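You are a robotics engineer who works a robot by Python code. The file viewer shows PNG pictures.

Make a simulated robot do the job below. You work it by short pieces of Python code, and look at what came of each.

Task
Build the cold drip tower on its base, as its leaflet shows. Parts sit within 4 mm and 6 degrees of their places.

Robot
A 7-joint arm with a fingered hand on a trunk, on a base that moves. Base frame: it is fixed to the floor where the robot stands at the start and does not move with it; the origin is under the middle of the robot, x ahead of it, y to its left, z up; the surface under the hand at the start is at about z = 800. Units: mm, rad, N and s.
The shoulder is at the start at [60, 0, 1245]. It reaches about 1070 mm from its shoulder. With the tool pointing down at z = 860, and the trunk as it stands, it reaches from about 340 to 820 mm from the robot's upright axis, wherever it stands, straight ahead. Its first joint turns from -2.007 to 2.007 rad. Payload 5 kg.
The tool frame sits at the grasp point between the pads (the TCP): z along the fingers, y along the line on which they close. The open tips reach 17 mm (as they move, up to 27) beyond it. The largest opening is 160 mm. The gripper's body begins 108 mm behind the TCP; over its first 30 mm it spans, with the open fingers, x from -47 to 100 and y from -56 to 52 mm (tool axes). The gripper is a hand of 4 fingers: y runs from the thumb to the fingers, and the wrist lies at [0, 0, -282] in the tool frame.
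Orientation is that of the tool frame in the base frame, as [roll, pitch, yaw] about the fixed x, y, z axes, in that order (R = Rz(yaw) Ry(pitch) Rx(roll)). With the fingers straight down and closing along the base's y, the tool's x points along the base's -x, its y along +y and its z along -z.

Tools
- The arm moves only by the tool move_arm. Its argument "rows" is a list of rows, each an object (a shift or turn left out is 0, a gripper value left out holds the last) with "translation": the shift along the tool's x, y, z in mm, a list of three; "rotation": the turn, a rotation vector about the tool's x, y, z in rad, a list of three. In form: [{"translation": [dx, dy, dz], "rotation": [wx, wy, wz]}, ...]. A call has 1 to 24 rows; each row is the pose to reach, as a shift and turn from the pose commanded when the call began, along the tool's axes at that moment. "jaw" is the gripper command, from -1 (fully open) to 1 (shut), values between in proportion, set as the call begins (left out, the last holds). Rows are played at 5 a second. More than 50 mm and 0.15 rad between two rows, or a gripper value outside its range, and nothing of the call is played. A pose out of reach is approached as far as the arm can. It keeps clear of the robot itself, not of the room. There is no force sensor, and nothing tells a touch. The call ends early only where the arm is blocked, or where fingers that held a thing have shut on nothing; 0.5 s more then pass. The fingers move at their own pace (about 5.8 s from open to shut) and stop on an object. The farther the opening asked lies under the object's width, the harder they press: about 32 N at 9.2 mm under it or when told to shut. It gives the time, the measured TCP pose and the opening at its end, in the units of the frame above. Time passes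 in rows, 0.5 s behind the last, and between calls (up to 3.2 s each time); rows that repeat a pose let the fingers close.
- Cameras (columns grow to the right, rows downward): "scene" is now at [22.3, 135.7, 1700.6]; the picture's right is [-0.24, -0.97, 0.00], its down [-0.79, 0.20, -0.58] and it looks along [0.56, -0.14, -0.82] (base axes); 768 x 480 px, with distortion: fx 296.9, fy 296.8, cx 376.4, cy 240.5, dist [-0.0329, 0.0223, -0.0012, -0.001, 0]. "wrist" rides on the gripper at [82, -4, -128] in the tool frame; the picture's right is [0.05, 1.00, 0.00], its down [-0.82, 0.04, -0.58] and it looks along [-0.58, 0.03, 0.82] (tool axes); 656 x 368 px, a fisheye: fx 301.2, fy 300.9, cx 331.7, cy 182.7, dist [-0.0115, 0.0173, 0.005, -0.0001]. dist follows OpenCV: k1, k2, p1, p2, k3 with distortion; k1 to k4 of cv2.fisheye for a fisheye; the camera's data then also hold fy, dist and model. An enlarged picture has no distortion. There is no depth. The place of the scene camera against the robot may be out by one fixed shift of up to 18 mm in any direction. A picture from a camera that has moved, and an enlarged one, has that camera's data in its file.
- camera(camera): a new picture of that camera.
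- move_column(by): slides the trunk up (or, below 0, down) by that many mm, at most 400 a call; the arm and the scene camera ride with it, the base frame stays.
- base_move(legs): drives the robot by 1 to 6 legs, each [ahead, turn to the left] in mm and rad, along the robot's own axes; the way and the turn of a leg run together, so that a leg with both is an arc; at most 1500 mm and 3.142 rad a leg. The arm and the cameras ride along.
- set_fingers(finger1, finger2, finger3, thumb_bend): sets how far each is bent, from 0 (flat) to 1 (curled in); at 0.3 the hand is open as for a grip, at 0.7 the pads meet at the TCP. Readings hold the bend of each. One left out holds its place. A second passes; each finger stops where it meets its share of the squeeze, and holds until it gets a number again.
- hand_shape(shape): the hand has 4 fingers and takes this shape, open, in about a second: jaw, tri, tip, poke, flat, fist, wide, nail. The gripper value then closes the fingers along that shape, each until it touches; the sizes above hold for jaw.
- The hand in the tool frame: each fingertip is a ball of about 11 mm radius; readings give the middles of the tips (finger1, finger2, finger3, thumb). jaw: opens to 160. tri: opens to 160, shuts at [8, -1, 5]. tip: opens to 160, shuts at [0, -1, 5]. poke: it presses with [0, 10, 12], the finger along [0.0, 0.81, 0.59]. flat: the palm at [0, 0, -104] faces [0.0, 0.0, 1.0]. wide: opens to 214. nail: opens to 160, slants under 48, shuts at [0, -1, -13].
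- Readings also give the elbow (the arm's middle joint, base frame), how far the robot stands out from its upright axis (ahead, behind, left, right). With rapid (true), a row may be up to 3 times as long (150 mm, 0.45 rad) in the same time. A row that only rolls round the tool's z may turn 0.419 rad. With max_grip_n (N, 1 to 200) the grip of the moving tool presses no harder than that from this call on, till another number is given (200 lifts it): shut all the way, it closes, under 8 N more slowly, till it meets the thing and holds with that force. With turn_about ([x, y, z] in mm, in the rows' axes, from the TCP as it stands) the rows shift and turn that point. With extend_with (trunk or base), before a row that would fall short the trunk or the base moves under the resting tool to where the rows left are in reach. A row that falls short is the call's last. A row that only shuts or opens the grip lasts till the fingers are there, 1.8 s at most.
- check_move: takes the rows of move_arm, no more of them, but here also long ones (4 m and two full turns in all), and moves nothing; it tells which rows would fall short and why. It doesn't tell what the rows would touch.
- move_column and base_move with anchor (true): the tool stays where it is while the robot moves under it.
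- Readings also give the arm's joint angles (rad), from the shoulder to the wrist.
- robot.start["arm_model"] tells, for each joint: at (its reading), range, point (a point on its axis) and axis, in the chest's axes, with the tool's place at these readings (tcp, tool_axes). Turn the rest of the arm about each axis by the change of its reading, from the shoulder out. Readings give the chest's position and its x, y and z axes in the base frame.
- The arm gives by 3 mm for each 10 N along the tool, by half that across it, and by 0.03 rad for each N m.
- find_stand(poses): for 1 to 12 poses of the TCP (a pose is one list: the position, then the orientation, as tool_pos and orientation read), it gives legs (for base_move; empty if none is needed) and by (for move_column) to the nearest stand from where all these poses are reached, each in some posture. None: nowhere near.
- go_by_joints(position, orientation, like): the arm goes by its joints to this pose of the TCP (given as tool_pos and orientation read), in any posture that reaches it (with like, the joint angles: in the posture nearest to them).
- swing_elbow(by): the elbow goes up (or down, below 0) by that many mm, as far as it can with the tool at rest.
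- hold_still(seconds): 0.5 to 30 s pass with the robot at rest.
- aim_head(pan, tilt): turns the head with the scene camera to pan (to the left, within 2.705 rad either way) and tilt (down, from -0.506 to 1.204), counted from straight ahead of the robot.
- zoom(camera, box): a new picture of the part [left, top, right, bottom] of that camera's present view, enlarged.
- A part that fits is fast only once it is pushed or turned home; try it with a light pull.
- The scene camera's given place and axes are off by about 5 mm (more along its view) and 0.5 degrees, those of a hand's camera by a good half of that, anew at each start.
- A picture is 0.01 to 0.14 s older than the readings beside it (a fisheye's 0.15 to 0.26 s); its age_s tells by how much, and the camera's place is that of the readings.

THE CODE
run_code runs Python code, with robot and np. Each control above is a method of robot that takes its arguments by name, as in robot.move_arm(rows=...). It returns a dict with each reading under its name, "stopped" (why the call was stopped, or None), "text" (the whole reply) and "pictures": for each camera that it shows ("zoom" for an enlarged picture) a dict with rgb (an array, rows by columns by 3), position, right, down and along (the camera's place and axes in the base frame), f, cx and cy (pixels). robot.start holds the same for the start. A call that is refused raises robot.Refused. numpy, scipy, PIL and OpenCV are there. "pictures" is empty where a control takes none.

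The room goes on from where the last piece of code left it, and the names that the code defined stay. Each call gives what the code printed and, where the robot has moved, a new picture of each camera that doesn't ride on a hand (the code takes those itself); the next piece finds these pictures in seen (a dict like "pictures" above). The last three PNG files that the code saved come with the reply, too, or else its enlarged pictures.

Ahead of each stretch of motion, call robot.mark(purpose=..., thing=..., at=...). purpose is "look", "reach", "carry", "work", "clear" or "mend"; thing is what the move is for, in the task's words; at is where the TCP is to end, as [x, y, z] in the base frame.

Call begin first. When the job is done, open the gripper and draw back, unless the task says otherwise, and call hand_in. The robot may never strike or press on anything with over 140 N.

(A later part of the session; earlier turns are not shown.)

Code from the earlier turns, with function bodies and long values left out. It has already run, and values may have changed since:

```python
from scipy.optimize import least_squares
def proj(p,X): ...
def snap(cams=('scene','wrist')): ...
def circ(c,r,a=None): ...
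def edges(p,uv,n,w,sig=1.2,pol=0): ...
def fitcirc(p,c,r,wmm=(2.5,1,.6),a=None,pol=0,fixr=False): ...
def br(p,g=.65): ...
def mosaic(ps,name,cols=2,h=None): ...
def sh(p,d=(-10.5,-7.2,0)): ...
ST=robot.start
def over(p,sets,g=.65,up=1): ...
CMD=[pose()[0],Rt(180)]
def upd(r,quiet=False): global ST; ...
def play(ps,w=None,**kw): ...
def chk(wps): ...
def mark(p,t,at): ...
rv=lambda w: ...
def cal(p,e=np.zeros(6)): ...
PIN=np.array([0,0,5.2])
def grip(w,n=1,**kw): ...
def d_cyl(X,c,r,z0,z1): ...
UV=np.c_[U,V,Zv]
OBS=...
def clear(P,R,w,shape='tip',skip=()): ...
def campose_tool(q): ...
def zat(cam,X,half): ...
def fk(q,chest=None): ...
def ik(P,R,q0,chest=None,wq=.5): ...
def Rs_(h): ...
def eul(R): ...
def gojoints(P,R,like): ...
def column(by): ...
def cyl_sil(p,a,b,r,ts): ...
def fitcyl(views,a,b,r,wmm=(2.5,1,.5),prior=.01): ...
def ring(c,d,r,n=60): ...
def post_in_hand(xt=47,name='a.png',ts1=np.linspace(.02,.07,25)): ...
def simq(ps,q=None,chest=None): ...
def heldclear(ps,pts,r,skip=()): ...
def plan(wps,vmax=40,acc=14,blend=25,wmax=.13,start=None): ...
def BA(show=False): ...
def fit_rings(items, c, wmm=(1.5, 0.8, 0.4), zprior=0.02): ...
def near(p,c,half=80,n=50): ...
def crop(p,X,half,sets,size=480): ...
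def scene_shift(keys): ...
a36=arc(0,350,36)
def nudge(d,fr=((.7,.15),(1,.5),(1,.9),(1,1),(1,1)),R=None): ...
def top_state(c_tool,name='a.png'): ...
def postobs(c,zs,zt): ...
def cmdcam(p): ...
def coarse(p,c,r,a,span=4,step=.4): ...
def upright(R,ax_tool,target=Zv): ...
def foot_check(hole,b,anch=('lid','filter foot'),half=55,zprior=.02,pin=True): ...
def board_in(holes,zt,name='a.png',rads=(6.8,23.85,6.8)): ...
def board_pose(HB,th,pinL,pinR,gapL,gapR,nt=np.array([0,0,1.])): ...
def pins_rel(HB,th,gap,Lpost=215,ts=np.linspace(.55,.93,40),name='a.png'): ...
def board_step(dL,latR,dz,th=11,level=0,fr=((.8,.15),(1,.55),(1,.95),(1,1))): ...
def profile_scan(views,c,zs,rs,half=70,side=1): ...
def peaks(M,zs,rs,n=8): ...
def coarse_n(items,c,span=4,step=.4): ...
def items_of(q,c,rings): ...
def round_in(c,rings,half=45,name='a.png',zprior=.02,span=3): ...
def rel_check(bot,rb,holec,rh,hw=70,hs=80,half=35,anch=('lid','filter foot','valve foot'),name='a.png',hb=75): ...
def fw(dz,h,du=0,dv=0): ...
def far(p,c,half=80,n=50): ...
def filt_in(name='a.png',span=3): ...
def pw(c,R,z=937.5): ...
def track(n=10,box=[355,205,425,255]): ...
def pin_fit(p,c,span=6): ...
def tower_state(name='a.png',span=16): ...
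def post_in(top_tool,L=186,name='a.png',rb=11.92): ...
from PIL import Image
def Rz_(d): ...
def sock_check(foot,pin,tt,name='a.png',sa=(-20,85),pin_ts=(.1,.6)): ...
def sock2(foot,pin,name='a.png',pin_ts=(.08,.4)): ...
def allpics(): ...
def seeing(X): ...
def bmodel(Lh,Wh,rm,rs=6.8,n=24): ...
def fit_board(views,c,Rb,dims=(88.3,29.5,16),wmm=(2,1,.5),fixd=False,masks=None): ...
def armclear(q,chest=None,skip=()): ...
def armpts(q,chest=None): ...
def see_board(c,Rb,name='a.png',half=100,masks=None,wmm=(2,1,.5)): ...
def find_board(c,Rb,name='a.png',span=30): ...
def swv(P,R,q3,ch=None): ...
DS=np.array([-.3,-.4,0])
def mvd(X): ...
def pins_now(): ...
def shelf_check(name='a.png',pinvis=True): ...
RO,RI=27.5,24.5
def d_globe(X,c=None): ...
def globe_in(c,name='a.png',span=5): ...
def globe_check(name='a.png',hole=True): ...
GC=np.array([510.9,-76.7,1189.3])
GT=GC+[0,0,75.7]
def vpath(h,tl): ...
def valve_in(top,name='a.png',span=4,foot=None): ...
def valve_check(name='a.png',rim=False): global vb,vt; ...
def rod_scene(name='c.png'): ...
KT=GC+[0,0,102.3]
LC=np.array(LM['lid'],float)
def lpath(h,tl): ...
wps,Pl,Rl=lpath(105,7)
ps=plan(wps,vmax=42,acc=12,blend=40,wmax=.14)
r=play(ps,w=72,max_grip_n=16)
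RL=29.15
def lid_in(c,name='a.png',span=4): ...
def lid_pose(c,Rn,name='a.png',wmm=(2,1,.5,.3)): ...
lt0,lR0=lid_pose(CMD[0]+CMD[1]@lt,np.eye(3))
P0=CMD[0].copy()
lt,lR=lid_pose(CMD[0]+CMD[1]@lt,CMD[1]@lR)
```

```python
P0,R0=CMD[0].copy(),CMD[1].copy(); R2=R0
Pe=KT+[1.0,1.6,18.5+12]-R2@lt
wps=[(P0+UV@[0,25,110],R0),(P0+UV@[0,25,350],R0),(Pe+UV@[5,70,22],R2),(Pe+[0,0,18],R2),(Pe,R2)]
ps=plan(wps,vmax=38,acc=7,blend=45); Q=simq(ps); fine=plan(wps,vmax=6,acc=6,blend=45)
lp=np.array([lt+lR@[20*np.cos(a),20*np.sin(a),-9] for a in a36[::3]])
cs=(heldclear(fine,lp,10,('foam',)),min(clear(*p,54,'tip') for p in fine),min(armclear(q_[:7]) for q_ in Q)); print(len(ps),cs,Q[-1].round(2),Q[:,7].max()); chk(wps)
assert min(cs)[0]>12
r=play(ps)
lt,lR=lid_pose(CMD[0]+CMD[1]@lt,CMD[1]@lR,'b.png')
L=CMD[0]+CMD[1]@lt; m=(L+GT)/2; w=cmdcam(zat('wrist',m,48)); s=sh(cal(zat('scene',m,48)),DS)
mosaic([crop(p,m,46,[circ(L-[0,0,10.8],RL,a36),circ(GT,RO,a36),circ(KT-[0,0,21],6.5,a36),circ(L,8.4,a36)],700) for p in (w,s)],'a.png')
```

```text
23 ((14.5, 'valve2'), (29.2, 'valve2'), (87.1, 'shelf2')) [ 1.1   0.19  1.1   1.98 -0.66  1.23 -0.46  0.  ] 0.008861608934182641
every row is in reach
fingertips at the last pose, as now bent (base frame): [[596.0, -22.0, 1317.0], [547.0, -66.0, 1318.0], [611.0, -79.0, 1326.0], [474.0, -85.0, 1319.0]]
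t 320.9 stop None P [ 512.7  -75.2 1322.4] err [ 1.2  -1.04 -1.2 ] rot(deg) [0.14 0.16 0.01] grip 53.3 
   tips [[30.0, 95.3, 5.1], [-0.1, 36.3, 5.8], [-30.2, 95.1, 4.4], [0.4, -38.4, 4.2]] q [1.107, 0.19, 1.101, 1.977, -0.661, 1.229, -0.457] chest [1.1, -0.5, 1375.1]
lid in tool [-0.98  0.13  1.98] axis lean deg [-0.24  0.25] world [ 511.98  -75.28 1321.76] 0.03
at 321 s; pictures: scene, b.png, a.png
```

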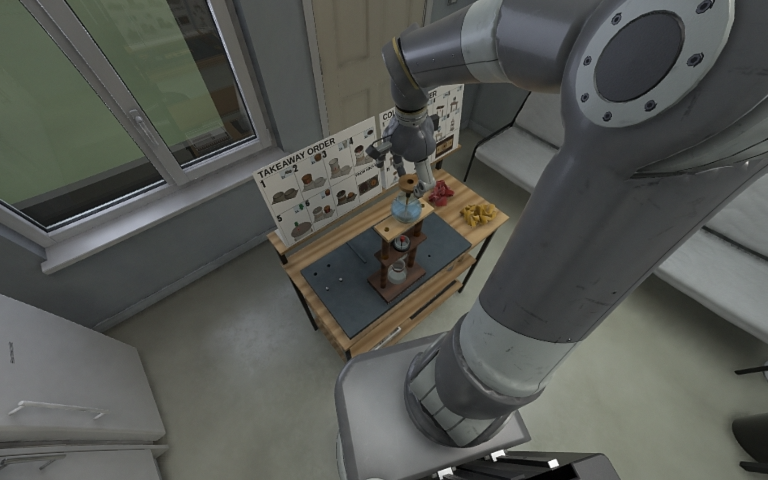

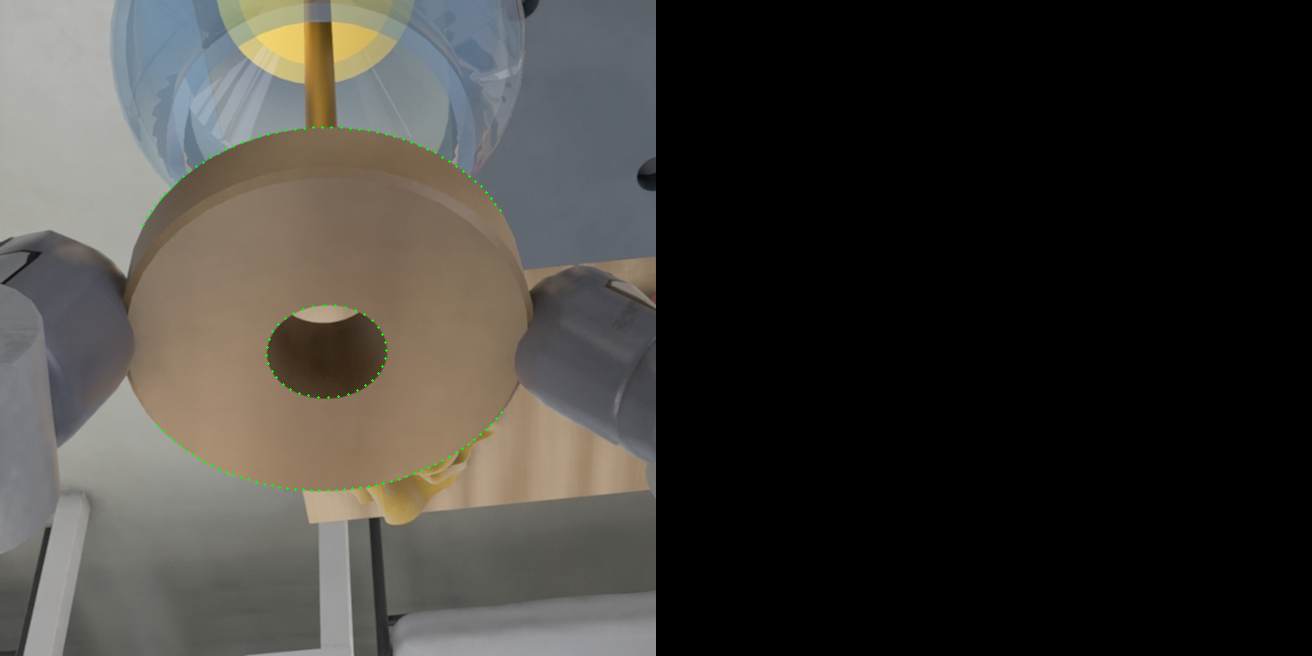

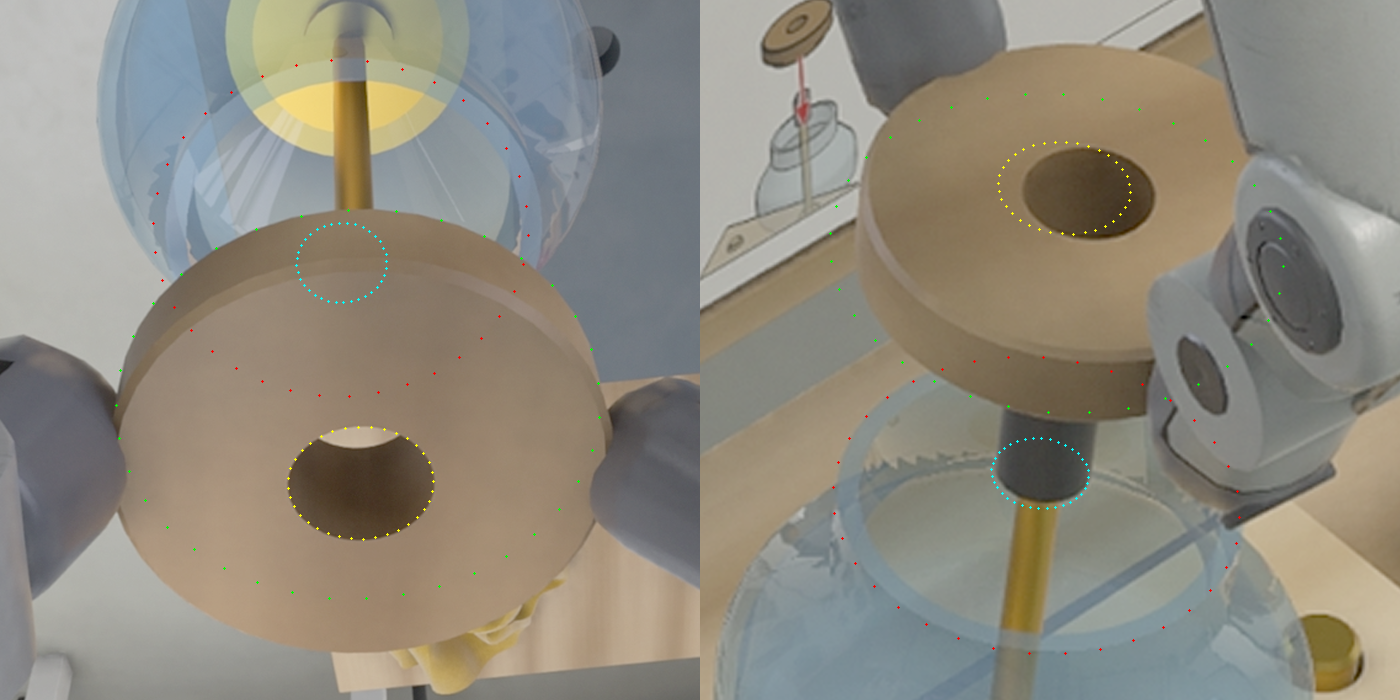

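```python
def lid_check(name='a.png',rim_half=(60,(-85,35)),rod_top=.72):
    snap(); P,R=CMD; L=P+R@lt; m=(L+GT)/2; w=cmdcam(zat('wrist',m-[0,0,8],50)); s=sh(cal(zat('scene',m-[0,0,8],48)),DS); A=[];y=[];y2=[];ims=[]
    for nm,p in (('wrist',w),('scene',s)):
        d=m-p['position']; e=d[:2]/np.linalg.norm(d[:2]); lat=np.array([-e[1],e[0]]); k=np.linalg.norm(d[:2])/-d[2]; a0=np.arctan2(-d[1],-d[0]); ar=lambda a,b:a0+np.radians(np.linspace(a,b,40))
        a=ar(-rim_half[0],rim_half[0]) if nm=='wrist' else ar(*rim_half[1]); its=[(p,0,RO,a),(p,0,RI,a)]; g,_=fit_rings(its,coarse_n(its,GT,3,.25),wmm=(.6,.3),zprior=30)
        its=[(p,0,8.42,a36),(p,-10.8,RL,ar(-55,55) if nm=='wrist' else ar(-80,15))]; l,_=fit_rings(its,coarse_n(its,L,4.5,.25),wmm=(.6,.3),zprior=30)
        ra,rb,_=fitcyl([(p,np.linspace(.15,rod_top,30))],g-[0,0,75.7],g+[0,0,24.3],2.9,wmm=(1.2,.6,.3),prior=.01); n=np.cross(ra-p['position'],rb-p['position']); n/=np.linalg.norm(n)
        lr=((np.r_[l[:2],KT[2]]-p['position'])@n)/(np.r_[lat,0]@n)
        print(nm,'rim',g-GT,'lid',l-L,'lid-rim lat %.2f rad %.2f | lid-rod lat %.2f'%((l-g)[:2]@lat,(l-g)[:2]@e,lr))
        A+=[[*lat,0],[*(e*.7),k*.7]]; y+=[(l-g)[:2]@lat,.7*(l-g)[:2]@e]; y2.append(lr)
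        ims.append(crop(p,m-[0,0,8],46,[circ(l-[0,0,10.8],RL,a36),circ(g,RO,a36),circ(l,8.4,a36),cyl_sil(p,ra,rb,2.9,np.linspace(.15,rod_top,8)).reshape(-1,3)],700))
    A=np.array(A); x=np.linalg.lstsq(np.r_[A,[[0,0,.25]]],np.r_[y,0],rcond=None)[0]; xr=np.linalg.solve(A[::2,:2],y2)
    print('lid - rim',x,'res',A@x-y,'lid - rod',xr,'flange gap',round(L[2]+x[2]-10.8-GT[2],1)); mosaic(ims,name); return x,xr
x,xr=lid_check(rod_top=.66)
```

```text
wrist rim [1.57 0.84 0.  ] lid [-0.02  0.01  0.  ] lid-rim lat -0.29 rad -0.73 | lid-rod lat -0.43
scene rim [ 0.28 -0.57  0.  ] lid [-1.81 -2.57 -0.  ] lid-rim lat -0.93 rad -0.70 | lid-rod lat -1.17
lid - rim [-0.18 -0.64 -1.03] res [-0.09  0.41  0.27 -0.18] lid - rod [-0.01 -1.27] flange gap 44.9
at 321 s; pictures: a.png
```

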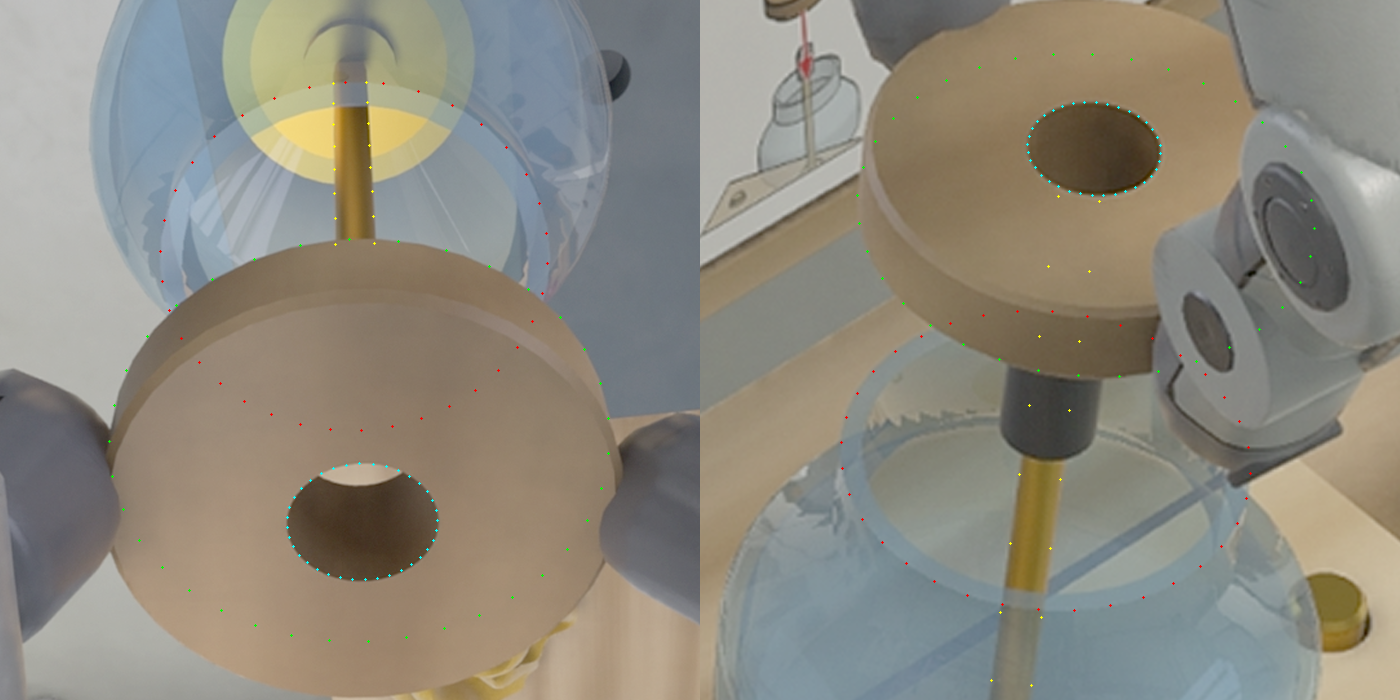

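```python
nudge([.1,1.0,-9])
x,xr=lid_check(rod_top=.55)
```

```text
t 322.0 stop None P [ 511.   -73.5 1313.9] err [-0.6  -0.34 -0.7 ] rot(deg) [0.14 0.16 0.01] grip 53.3 
   tips [[30.0, 95.3, 5.1], [-0.1, 36.3, 5.8], [-30.2, 95.1, 4.4], [0.4, -38.4, 4.2]] q [1.093, 0.201, 1.094, 1.993, -0.67, 1.206, -0.429] chest [1.1, -0.4, 1375.1]
wrist rim [1.57 1.44 0.  ] lid [-0.03  0.01  0.  ] lid-rim lat -0.08 rad -1.07 | lid-rod lat -0.19
scene rim [ 0.44 -0.81  0.  ] lid [-2.02 -2.47 -0.  ] lid-rim lat 0.19 rad -1.48 | lid-rod lat -0.05
lid - rim [-0.29  0.38 -0.92] res [-0.08 -0.02  0.04  0.09] lid - rod [-0.21  0.04] flange gap 36.0
at 322 s; pictures: scene, a.png
```

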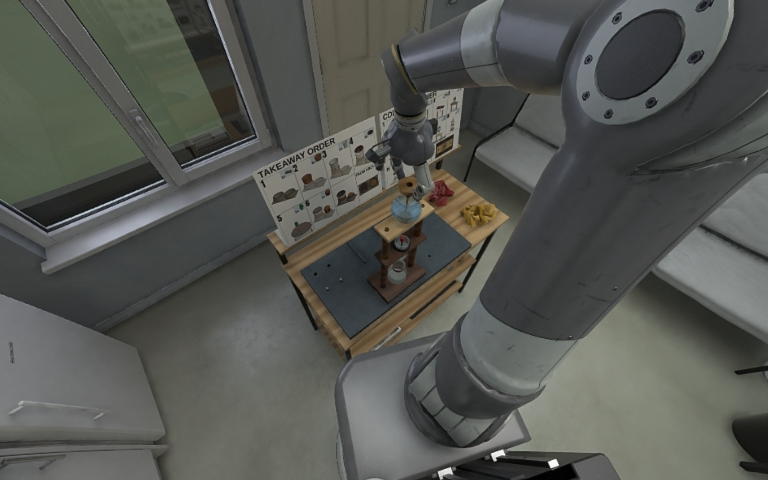

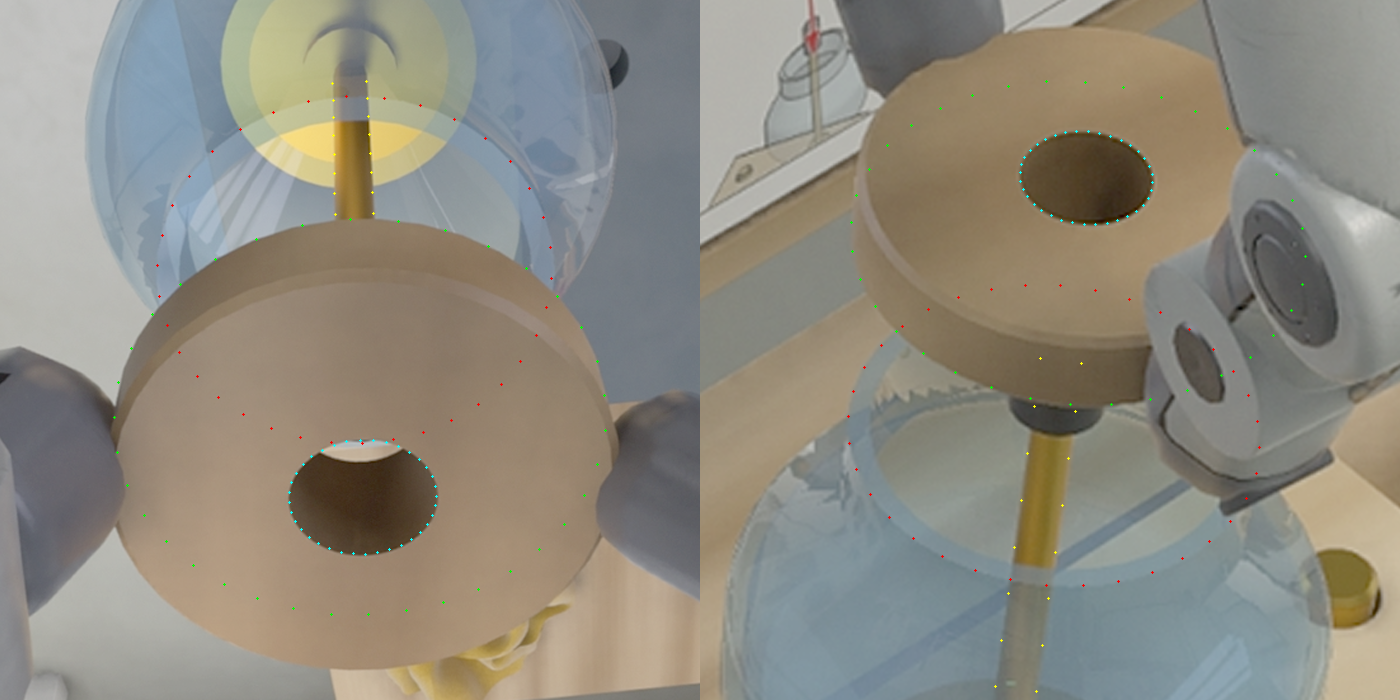

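```python
lt0=lt.copy()
nudge([.2,-.1,-6],fr=((.8,.3),(1,.75),(1,.98),(1,1)))
lt,lR=lid_pose(CMD[0]+CMD[1]@lt,CMD[1]@lR,'b.png'); x,xr=lid_check(rod_top=.5)
if np.linalg.norm(lt-lt0)<.6 and np.abs(xr).max()<1.2 and x[2]<0:
    nudge([-x[0]*.7,-x[1]*.7,-19.5],fr=((.5,.15),(1,.45),(1,.75),(1,.94),(1,1),(1,1)))
    lt,lR=lid_pose(CMD[0]+CMD[1]@lt,CMD[1]@lR,'b.png'); x,xr=lid_check(rod_top=.3,rim_half=(45,(-55,25)))
```

```text
t 323.0 stop None P [ 511.5  -73.3 1308.9] err [-0.3  -0.04  0.3 ] rot(deg) [ 0.09  0.14 -0.05] grip 53.3 
   tips [[30.0, 95.3, 5.1], [-0.1, 36.3, 5.8], [-30.2, 95.1, 4.4], [0.4, -38.4, 4.2]] q [1.084, 0.211, 1.087, 2.0, -0.677, 1.192, -0.415] chest [0.8, -0.3, 1375.1]
lid in tool [-0.94  0.12  1.88] axis lean deg [-0.19  0.13] world [ 512.26  -74.33 1306.86] 0.034
wrist rim [1.04 1.84 0.  ] lid [ 0.05 -0.03  0.  ] lid-rim lat 0.51 rad -0.34 | lid-rod lat 0.39
scene rim [ 0.45 -0.76  0.  ] lid [-1.13 -2.62  0.  ] lid-rim lat 0.38 rad -0.40 | lid-rod lat 0.17
lid - rim [ 0.41  0.22 -0.53] res [-0.05 -0.08 -0.01  0.11] lid - rod [0.41 0.01] flange gap 30.5
t 324.6 stop None P [ 511.1  -73.4 1288.8] err [-0.41  0.02 -0.3 ] rot(deg) [ 0.16  0.1  -0.1 ] grip 53.3 
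   tips [[30.0, 95.3, 5.1], [-0.1, 36.3, 5.8], [-30.2, 95.1, 4.4], [0.4, -38.4, 4.2]] q [1.052, 0.244, 1.065, 2.028, -0.703, 1.143, -0.36] chest [1.1, -0.4, 1375.1]
lid in tool [-0.97  0.12  1.95] axis lean deg [-0.26  0.18] world [ 511.98  -74.53 1287.29] 0.038
wrist rim [1.71 1.9  0.  ] lid [0.01 0.02 0.  ] lid-rim lat -0.49 rad -0.47 | lid-rod lat -0.61
scene rim [ 3.02 -2.7  -0.  ] lid [-1.75 -2.32  0.  ] lid-rim lat 0.87 rad -4.40 | lid-rod lat 0.17
lid - rim [-1.09  0.88 -1.46] res [-0.25 -1.29 -0.49  1.13] lid - rod [-0.83  0.54] flange gap 10.0
at 325 s; pictures: scene, b.png, a.png
```

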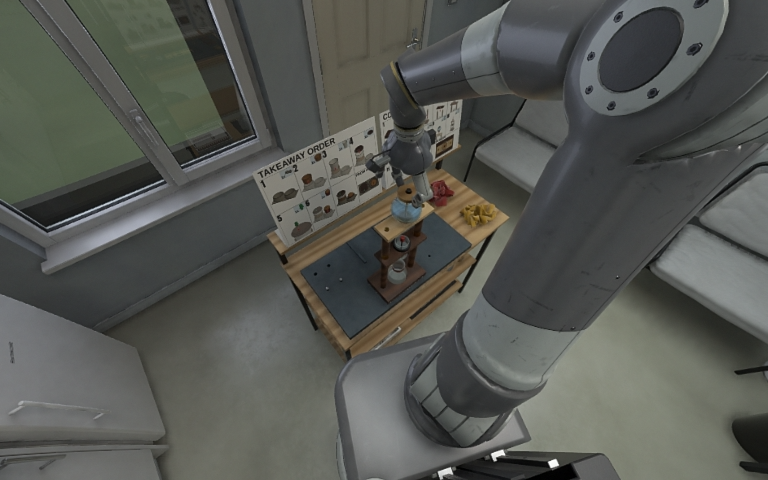

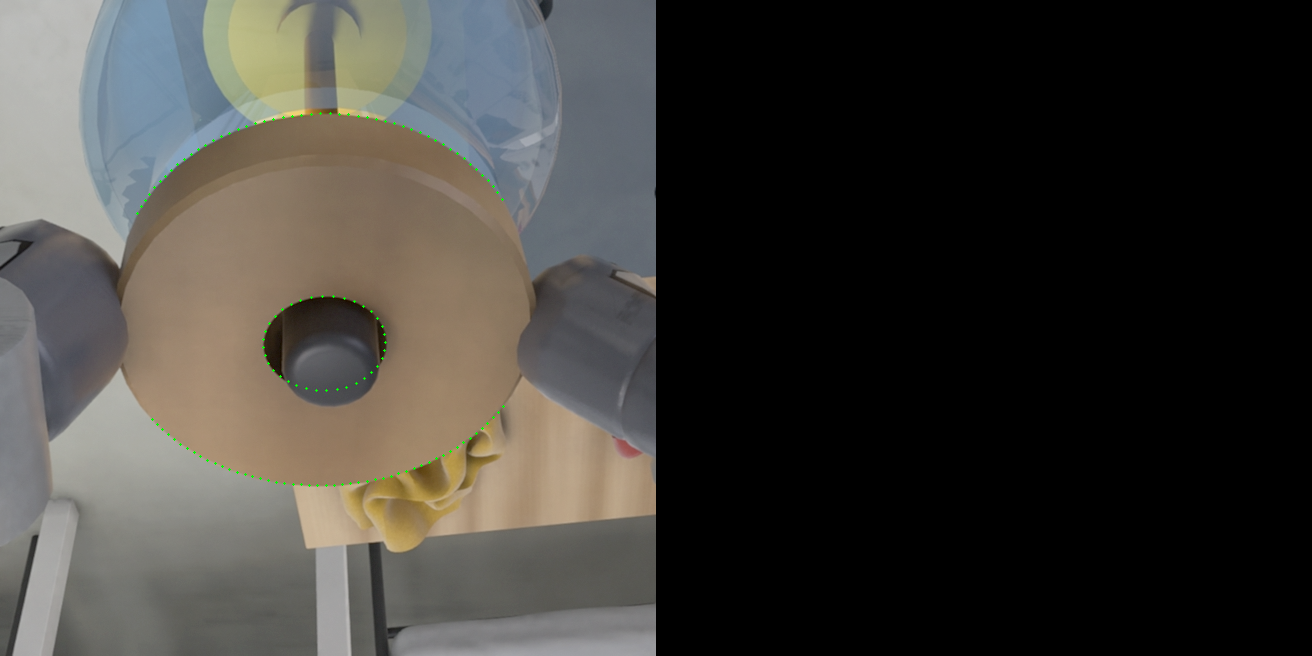

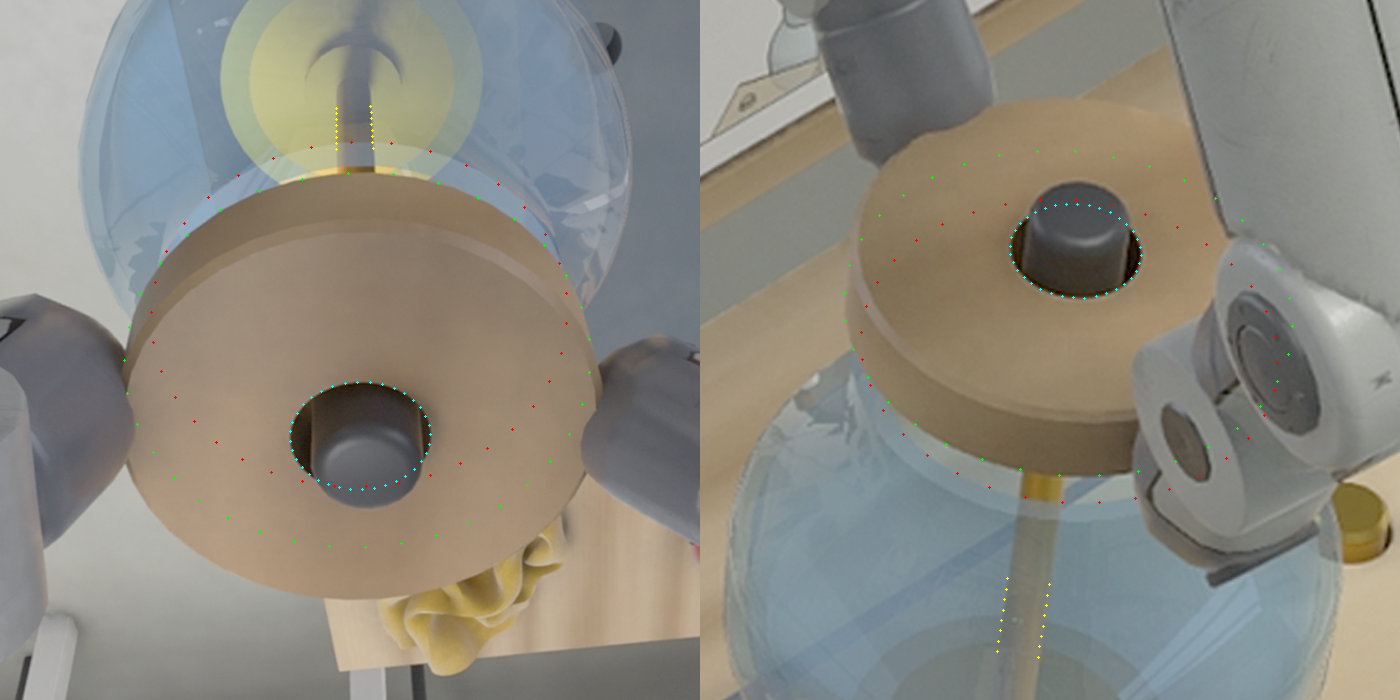

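```python
nudge([.6,-.35,-6.2],fr=((.9,.1),(1,.45),(1,.85),(1,1),(1,1)))
lt,lR=lid_pose(CMD[0]+CMD[1]@lt,CMD[1]@lR,'b.png')
def top_now(name='a.png'):
    L=CMD[0]+CMD[1]@lt; s=sh(cal(zat('scene',GT-[0,0,25],52)),DS); d=GT-s['position']; a0=np.arctan2(-d[1],-d[0]); ar=lambda a,b:a0+np.radians(np.linspace(a,b,40)); e=d[:2]/np.linalg.norm(d[:2])
    its=[(s,0,17.93,a36)]; hs,_=fit_rings(its,coarse_n(its,GC,3,.25),wmm=(.6,.3),zprior=30)
    L0=np.r_[GT[:2]+[.45,-.78],L[2]]; its=[(s,0,8.42,ar(-100,100)),(s,-10.8,RL,ar(-80,15))]; l,_=fit_rings(its,coarse_n(its,L0,3,.25),wmm=(.6,.3),zprior=30)
    print('globe floor',hs-GC,'lid - rim lat %.2f rad %.2f'%((l-L0)[:2]@[-e[1],e[0]],(l-L0)[:2]@e),'nominal gap',round(L[2]-10.8-GT[2],1))
    crop(s,GT-[0,0,25],52,[circ(l-[0,0,10.8],RL,a36),circ(hs,17.9,a36)],800).save(name)
top_now()
```

```text
t 325.6 stop None P [ 512.6  -74.3 1282.9] err [ 0.49 -0.53 -0.  ] rot(deg) [ 0.09  0.14 -0.16] grip 53.3 
   tips [[30.0, 95.3, 5.1], [-0.1, 36.3, 5.8], [-30.2, 95.1, 4.4], [0.4, -38.4, 4.2]] q [1.04, 0.258, 1.054, 2.033, -0.717, 1.129, -0.339] chest [1.0, -0.5, 1375.1]
lid in tool [-0.95  0.13  1.89] axis lean deg [-0.31  0.14] world [ 512.58  -74.86 1281.14] 0.034
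globe floor [ 0.13 -0.09  0.  ] lid - rim lat 0.10 rad 0.05 nominal gap 5.3
at 326 s; pictures: scene, b.png, a.png
```

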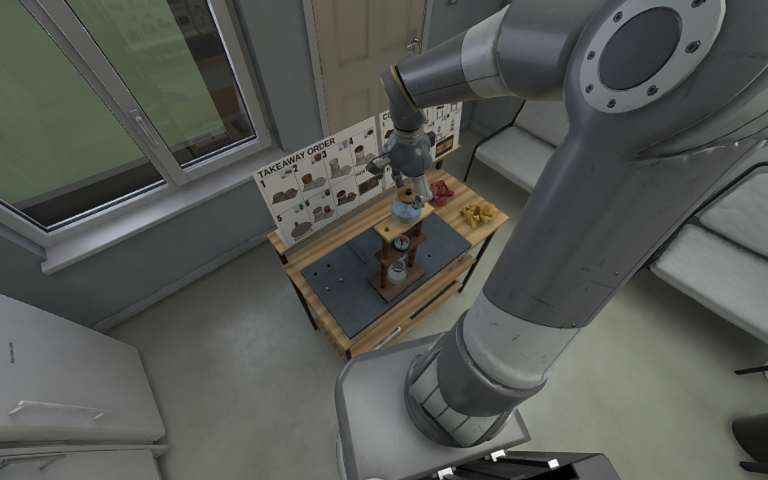

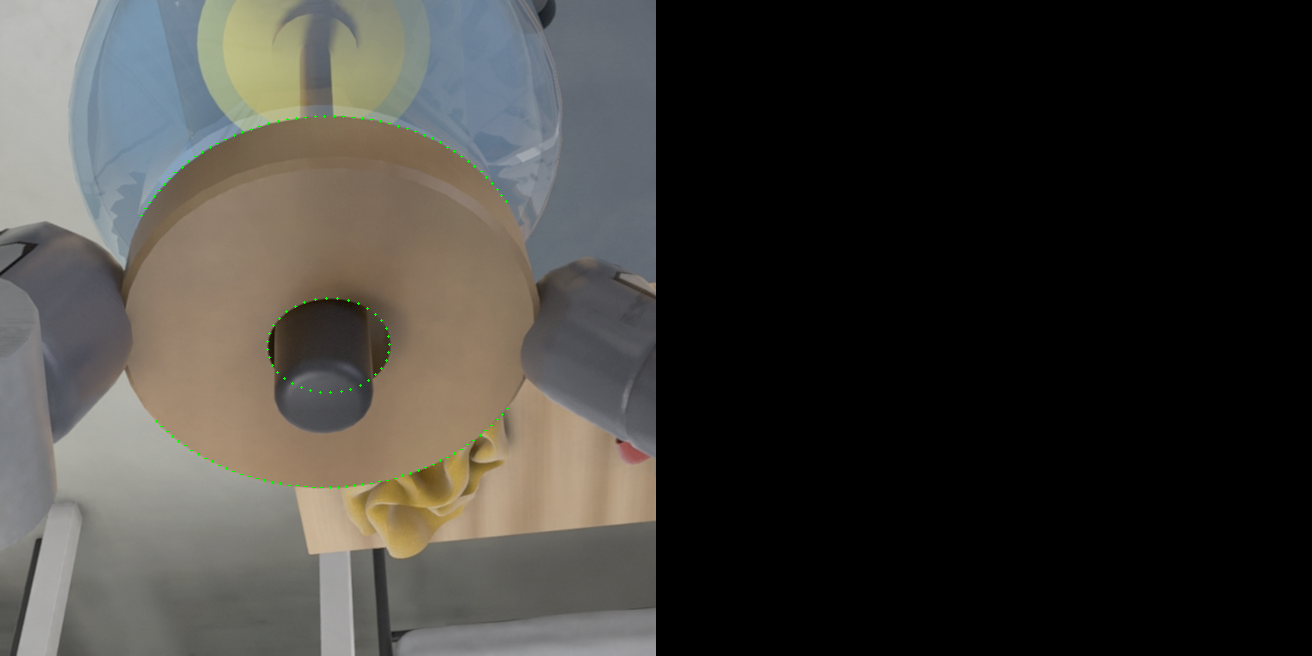

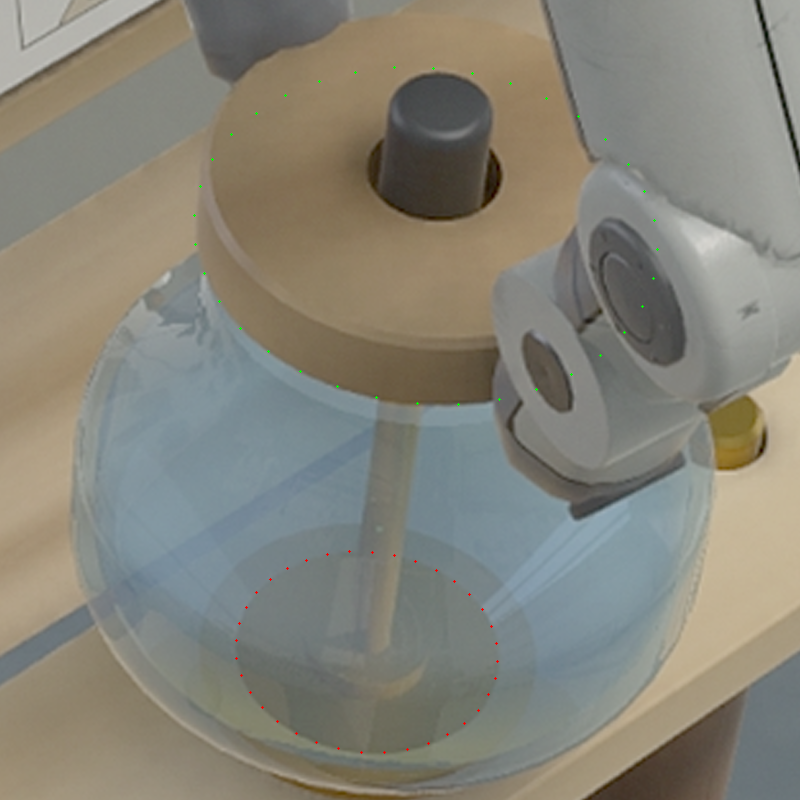

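```python
nudge([-.3,0,-5.6],fr=((.8,.35),(1,.75),(1,.96),(1,1),(1,1)))
lt,lR=lid_pose(CMD[0]+CMD[1]@lt,CMD[1]@lR,'b.png'); top_now()
```

```text
t 326.7 stop None P [ 512.4  -74.  1278.1] err [ 0.59 -0.23  0.8 ] rot(deg) [ 0.12  0.03 -0.03] grip 53.3 
   tips [[30.0, 95.3, 5.1], [-0.1, 36.3, 5.8], [-30.2, 95.1, 4.4], [0.4, -38.4, 4.2]] q [1.033, 0.264, 1.049, 2.04, -0.721, 1.117, -0.328] chest [0.8, -0.4, 1375.2]
lid in tool [-1.01  0.14  1.72] axis lean deg [-0.42  0.15] world [ 512.3   -74.89 1275.72] 0.037
globe floor [ 0.03 -0.06  0.  ] lid - rim lat 0.14 rad 0.62 nominal gap -0.1
at 327 s; pictures: scene, b.png, a.png
```

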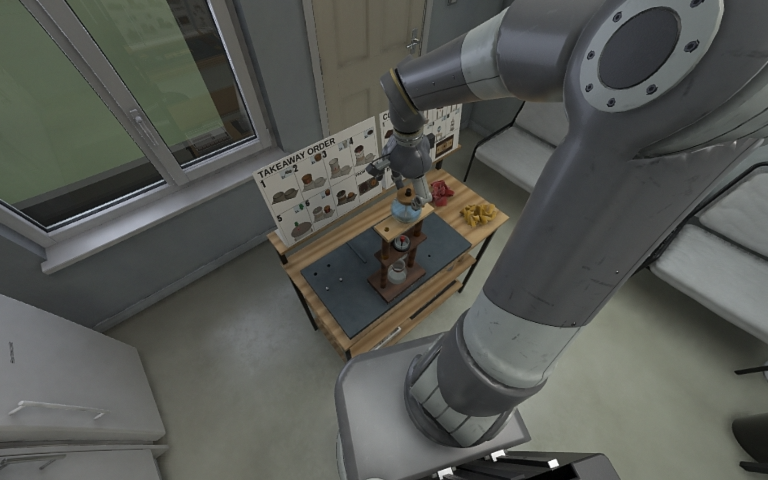

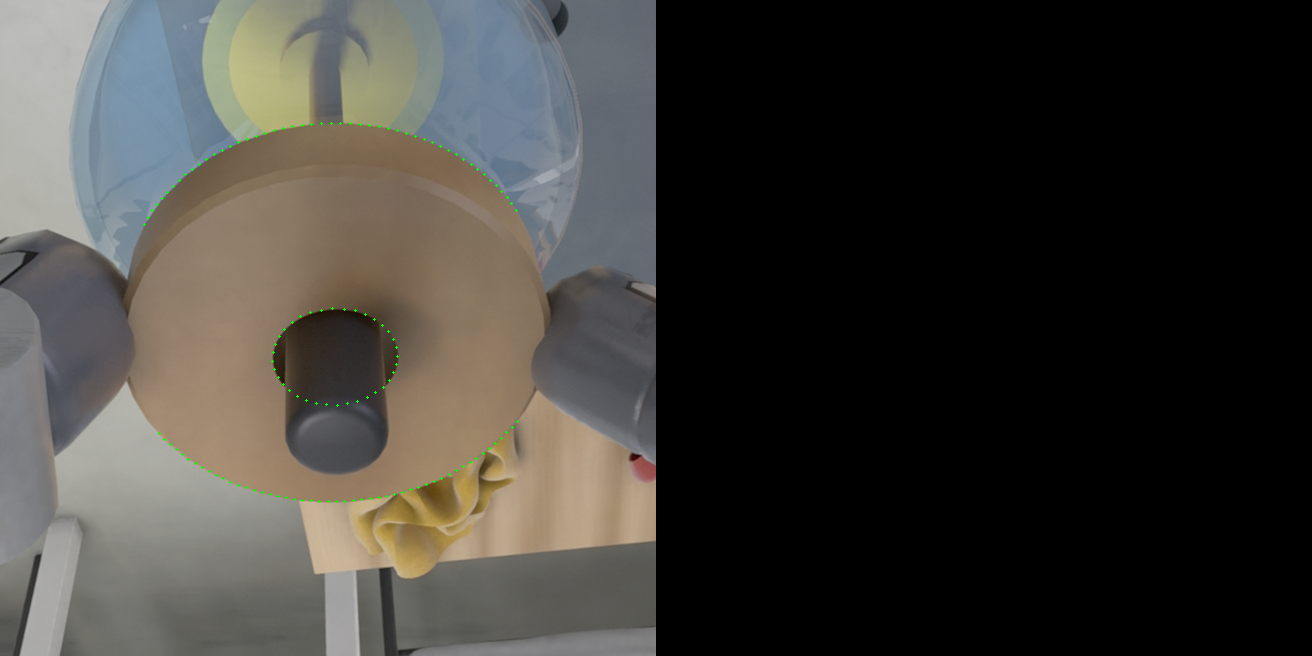

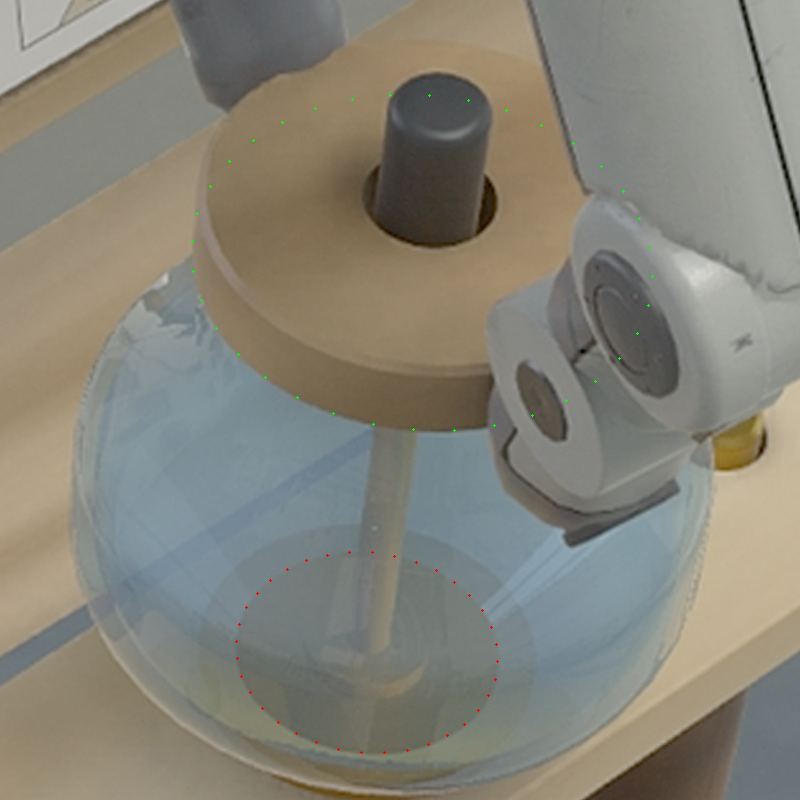

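```python
P0,R0=CMD[0].copy(),CMD[1].copy(); Pend=P0+UV@[-25,130,75]
mark('clear','lid',Pend)
grip(76,n=2)
lt,lR=lid_pose(CMD[0]+CMD[1]@lt,CMD[1]@lR,'b.png'); top_now()
wps=[(P0+[0,0,62],R0),(Pend,R0)]; ps=plan(wps,vmax=30,acc=8,blend=30); c_=min(clear(*p,76,'tip') for p in ps[1:]); print(c_); assert c_[0]>8
r=play(ps,w=120)
snap(); top_now('b.png')
s=sh(cal(zat('scene',np.r_[GC[:2],1060],190)),DS); w=cmdcam(zat('wrist',np.r_[GC[:2],1130],210))
mosaic([Image.fromarray(br(s,.75)),Image.fromarray(br(w,.75)).rotate(180)],'a.png')
```

```text
t 328.4 stop None P [ 511.6  -73.7 1277.4] err [-0.21  0.07  0.1 ] rot(deg) [ 0.09  0.14 -0.05] grip 74.9 
   tips [[29.9, 123.3, -13.1], [0.4, 48.1, 5.8], [-29.9, 125.1, -14.6], [-0.3, -50.4, 4.4]] q [1.033, 0.265, 1.047, 2.04, -0.723, 1.117, -0.325] chest [1.0, -0.4, 1375.1]
lid in tool [-1.26  0.01  0.68] axis lean deg [-0.54  0.16] world [ 512.18  -75.05 1276.78] 0.038
globe floor [ 0.12 -0.18  0.  ] lid - rim lat -0.01 rad -0.29 nominal gap 1.0
(18.5, 'globe2')
t 331.5 stop None P [ 434.1   33.5 1352. ] err [ 0.35  0.35 -0.3 ] rot(deg) [ 0.09  0.14 -0.05] grip 116.5 
   tips [[29.7, 121.8, -13.0], [-0.2, 69.8, 5.5], [-30.0, 124.3, -14.4], [0.0, -71.7, 4.1]] q [0.874, -0.223, 0.937, 2.135, -0.284, 1.29, -0.597] chest [0.9, -0.4, 1375.0]
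globe floor [-2.58  0.61 -0.  ] lid - rim lat 2.86 rad 1.02 nominal gap 76.0
at 331 s; pictures: scene, b.png, a.png
```

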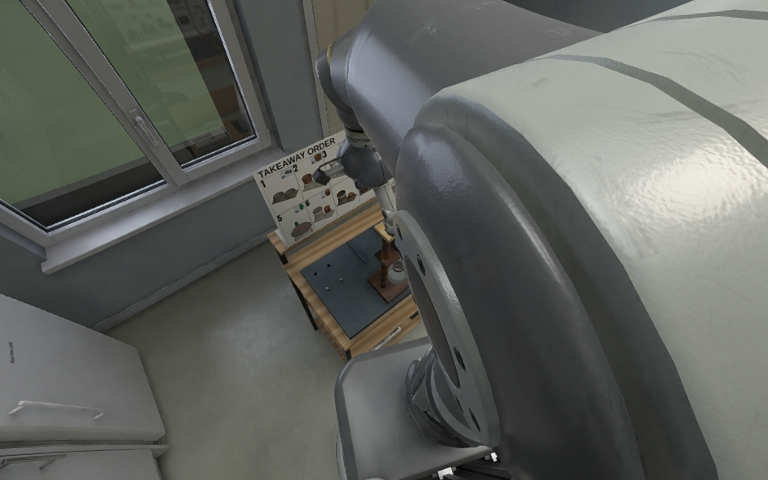

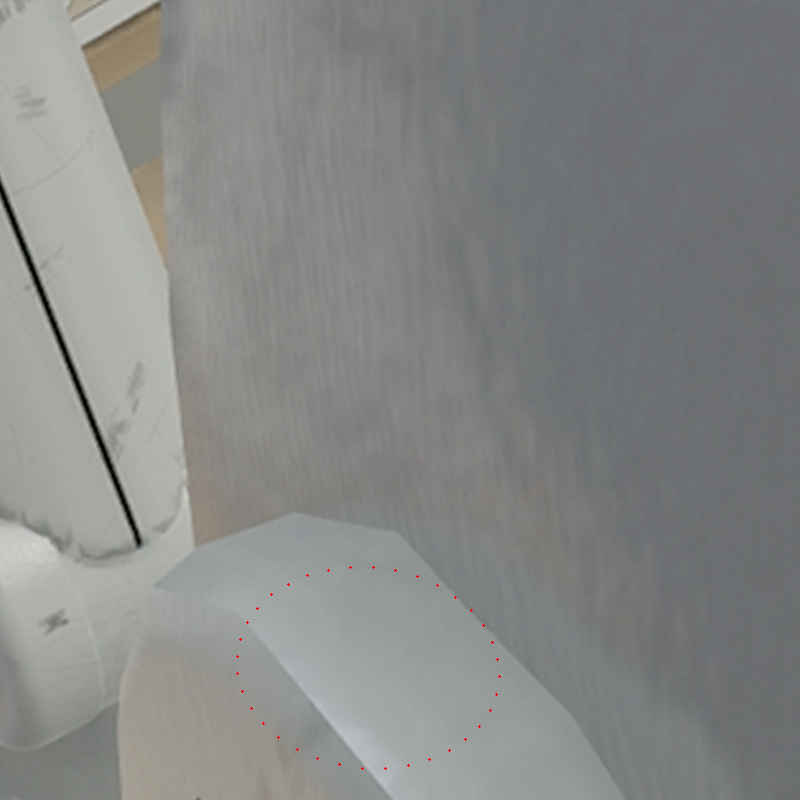

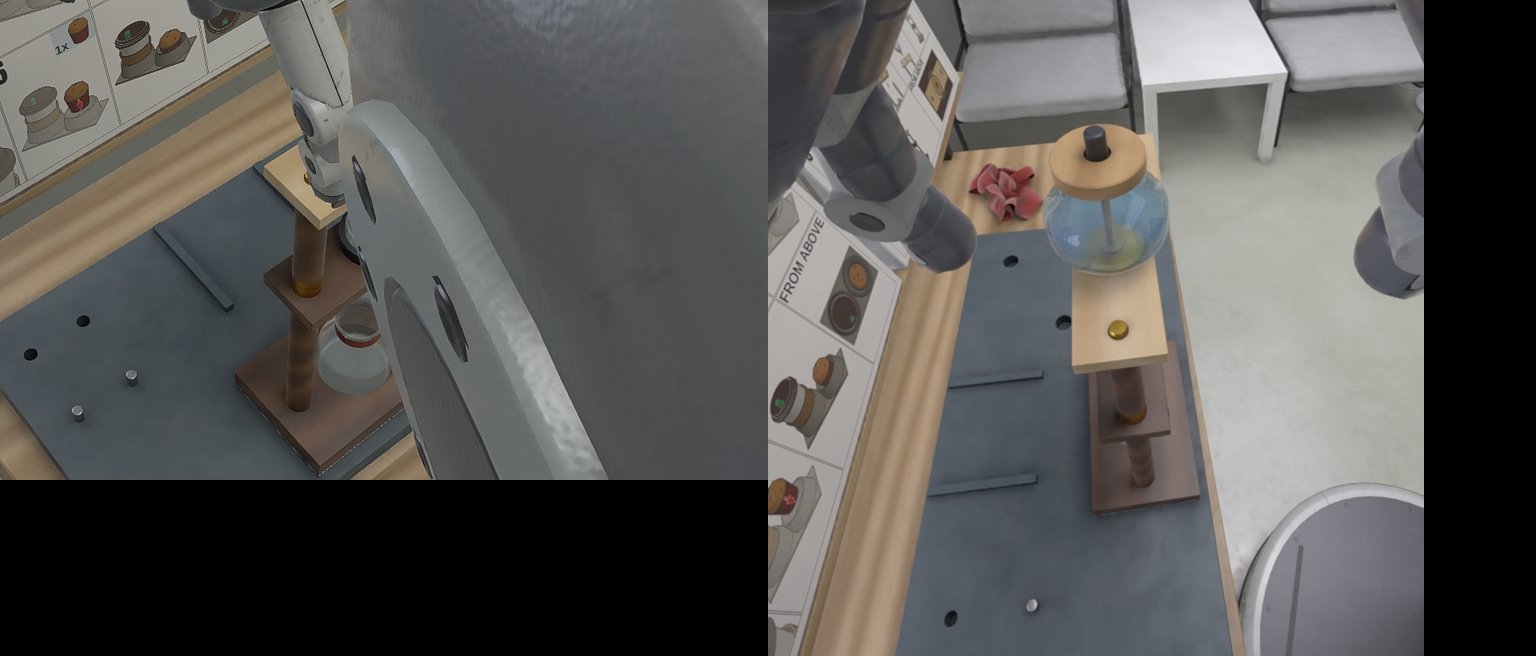

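```python
mark('look','cold drip tower',CMD[0])
r=robot.swing_elbow(by=-55); upd(r); print(r['elbow'],r['stopped'])
snap(); s=sh(cal(zat('scene',np.r_[GC[:2],1060],170)),DS); s2=sh(cal(zat('scene',np.r_[GC[:2],960],95)),DS)
mosaic([Image.fromarray(br(s,.75)),Image.fromarray(br(s2,.7))],'a.png')
```

```text
t 332.1 stop None P [ 433.7   33.9 1352.5] err [-0.05  0.75  0.2 ] rot(deg) [ 0.09  0.14 -0.16] grip 116.5 
   tips [[29.7, 121.8, -13.0], [-0.2, 69.8, 5.5], [-30.0, 124.3, -14.4], [0.0, -71.7, 4.1]] q [0.92, -0.237, 0.97, 2.135, -0.265, 1.292, -0.618] chest [-0.7, -1.1, 1375.4]
[45.1, 73.8, 1756.4] None
at 332 s; pictures: scene, a.png
```

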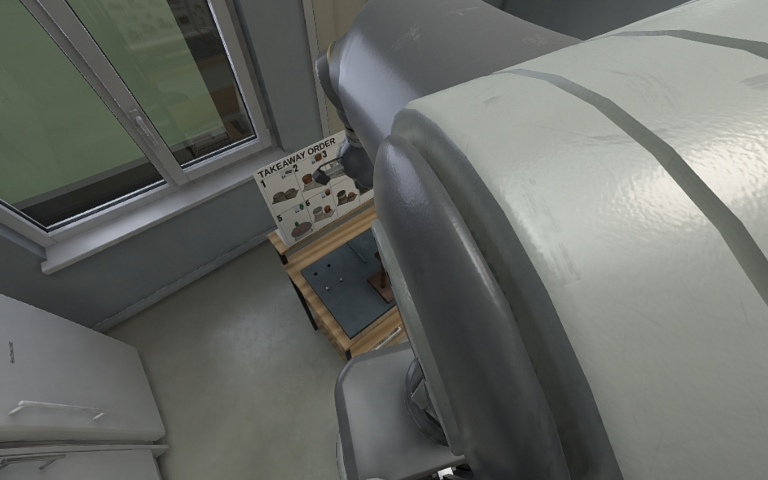

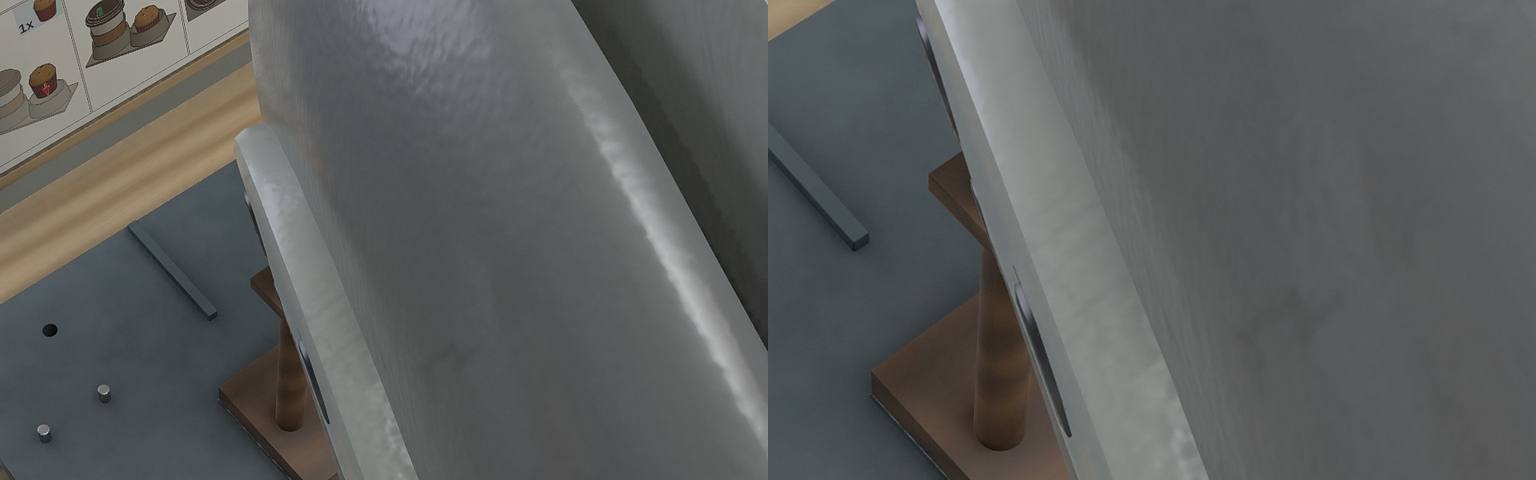

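```python
OBS['lid2']=lambda X:d_cyl(X,GT,29.3,1265,1277)
R0=CMD[1].copy(); Pend=np.array([575,-270,1375.]); wps=[(np.array([520,-50,1378.]),R0),(Pend,R0)]
ps=plan(wps,vmax=36,acc=9,blend=50); Q=simq(ps); c_=min(clear(*p,120,'tip') for p in ps); print(len(ps),c_,Q[-1].round(2),[np.round(fk(q_[:7])[2][3]) for q_ in Q[::3]]); chk(wps)
assert c_[0]>40
mark('clear','cold drip tower',Pend)
r=play(ps,w=160)
snap(); s=sh(cal(zat('scene',np.r_[GC[:2],1080],170)),DS); s2=sh(cal(zat('scene',np.r_[GC[:2],970],95)),DS)
mosaic([Image.fromarray(br(s,.75)),Image.fromarray(br(s2,.7))],'a.png')
```

```text
15 (82.8, 'valve2') [ 1.03  0.43  0.8   1.52 -0.85  1.48 -0.86  0.  ] [array([  47.,   70., 1758.]), array([  91.,   11., 1763.]), array([ 134.,  -58., 1753.]), array([ 160., -110., 1735.]), array([ 178., -145., 1717.])]
every row is in reach
fingertips at the last pose, as now bent (base frame): [[685.0, -208.0, 1387.0], [643.0, -253.0, 1371.0], [702.0, -265.0, 1396.0], [506.0, -289.0, 1369.0]]
t 335.4 stop None P [ 574.9 -269.7 1376.2] err [-0.1  0.3  1.2] rot(deg) [0.14 0.16 0.01] grip 158.6 
   tips [[29.7, 121.8, -13.0], [-0.2, 90.2, 6.0], [-29.6, 125.5, -14.3], [-0.6, -93.1, 4.6]] q [0.991, 0.421, 0.733, 1.511, -0.812, 1.477, -0.89] chest [-0.6, -1.6, 1375.2]
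at 335 s; pictures: scene, a.png
```

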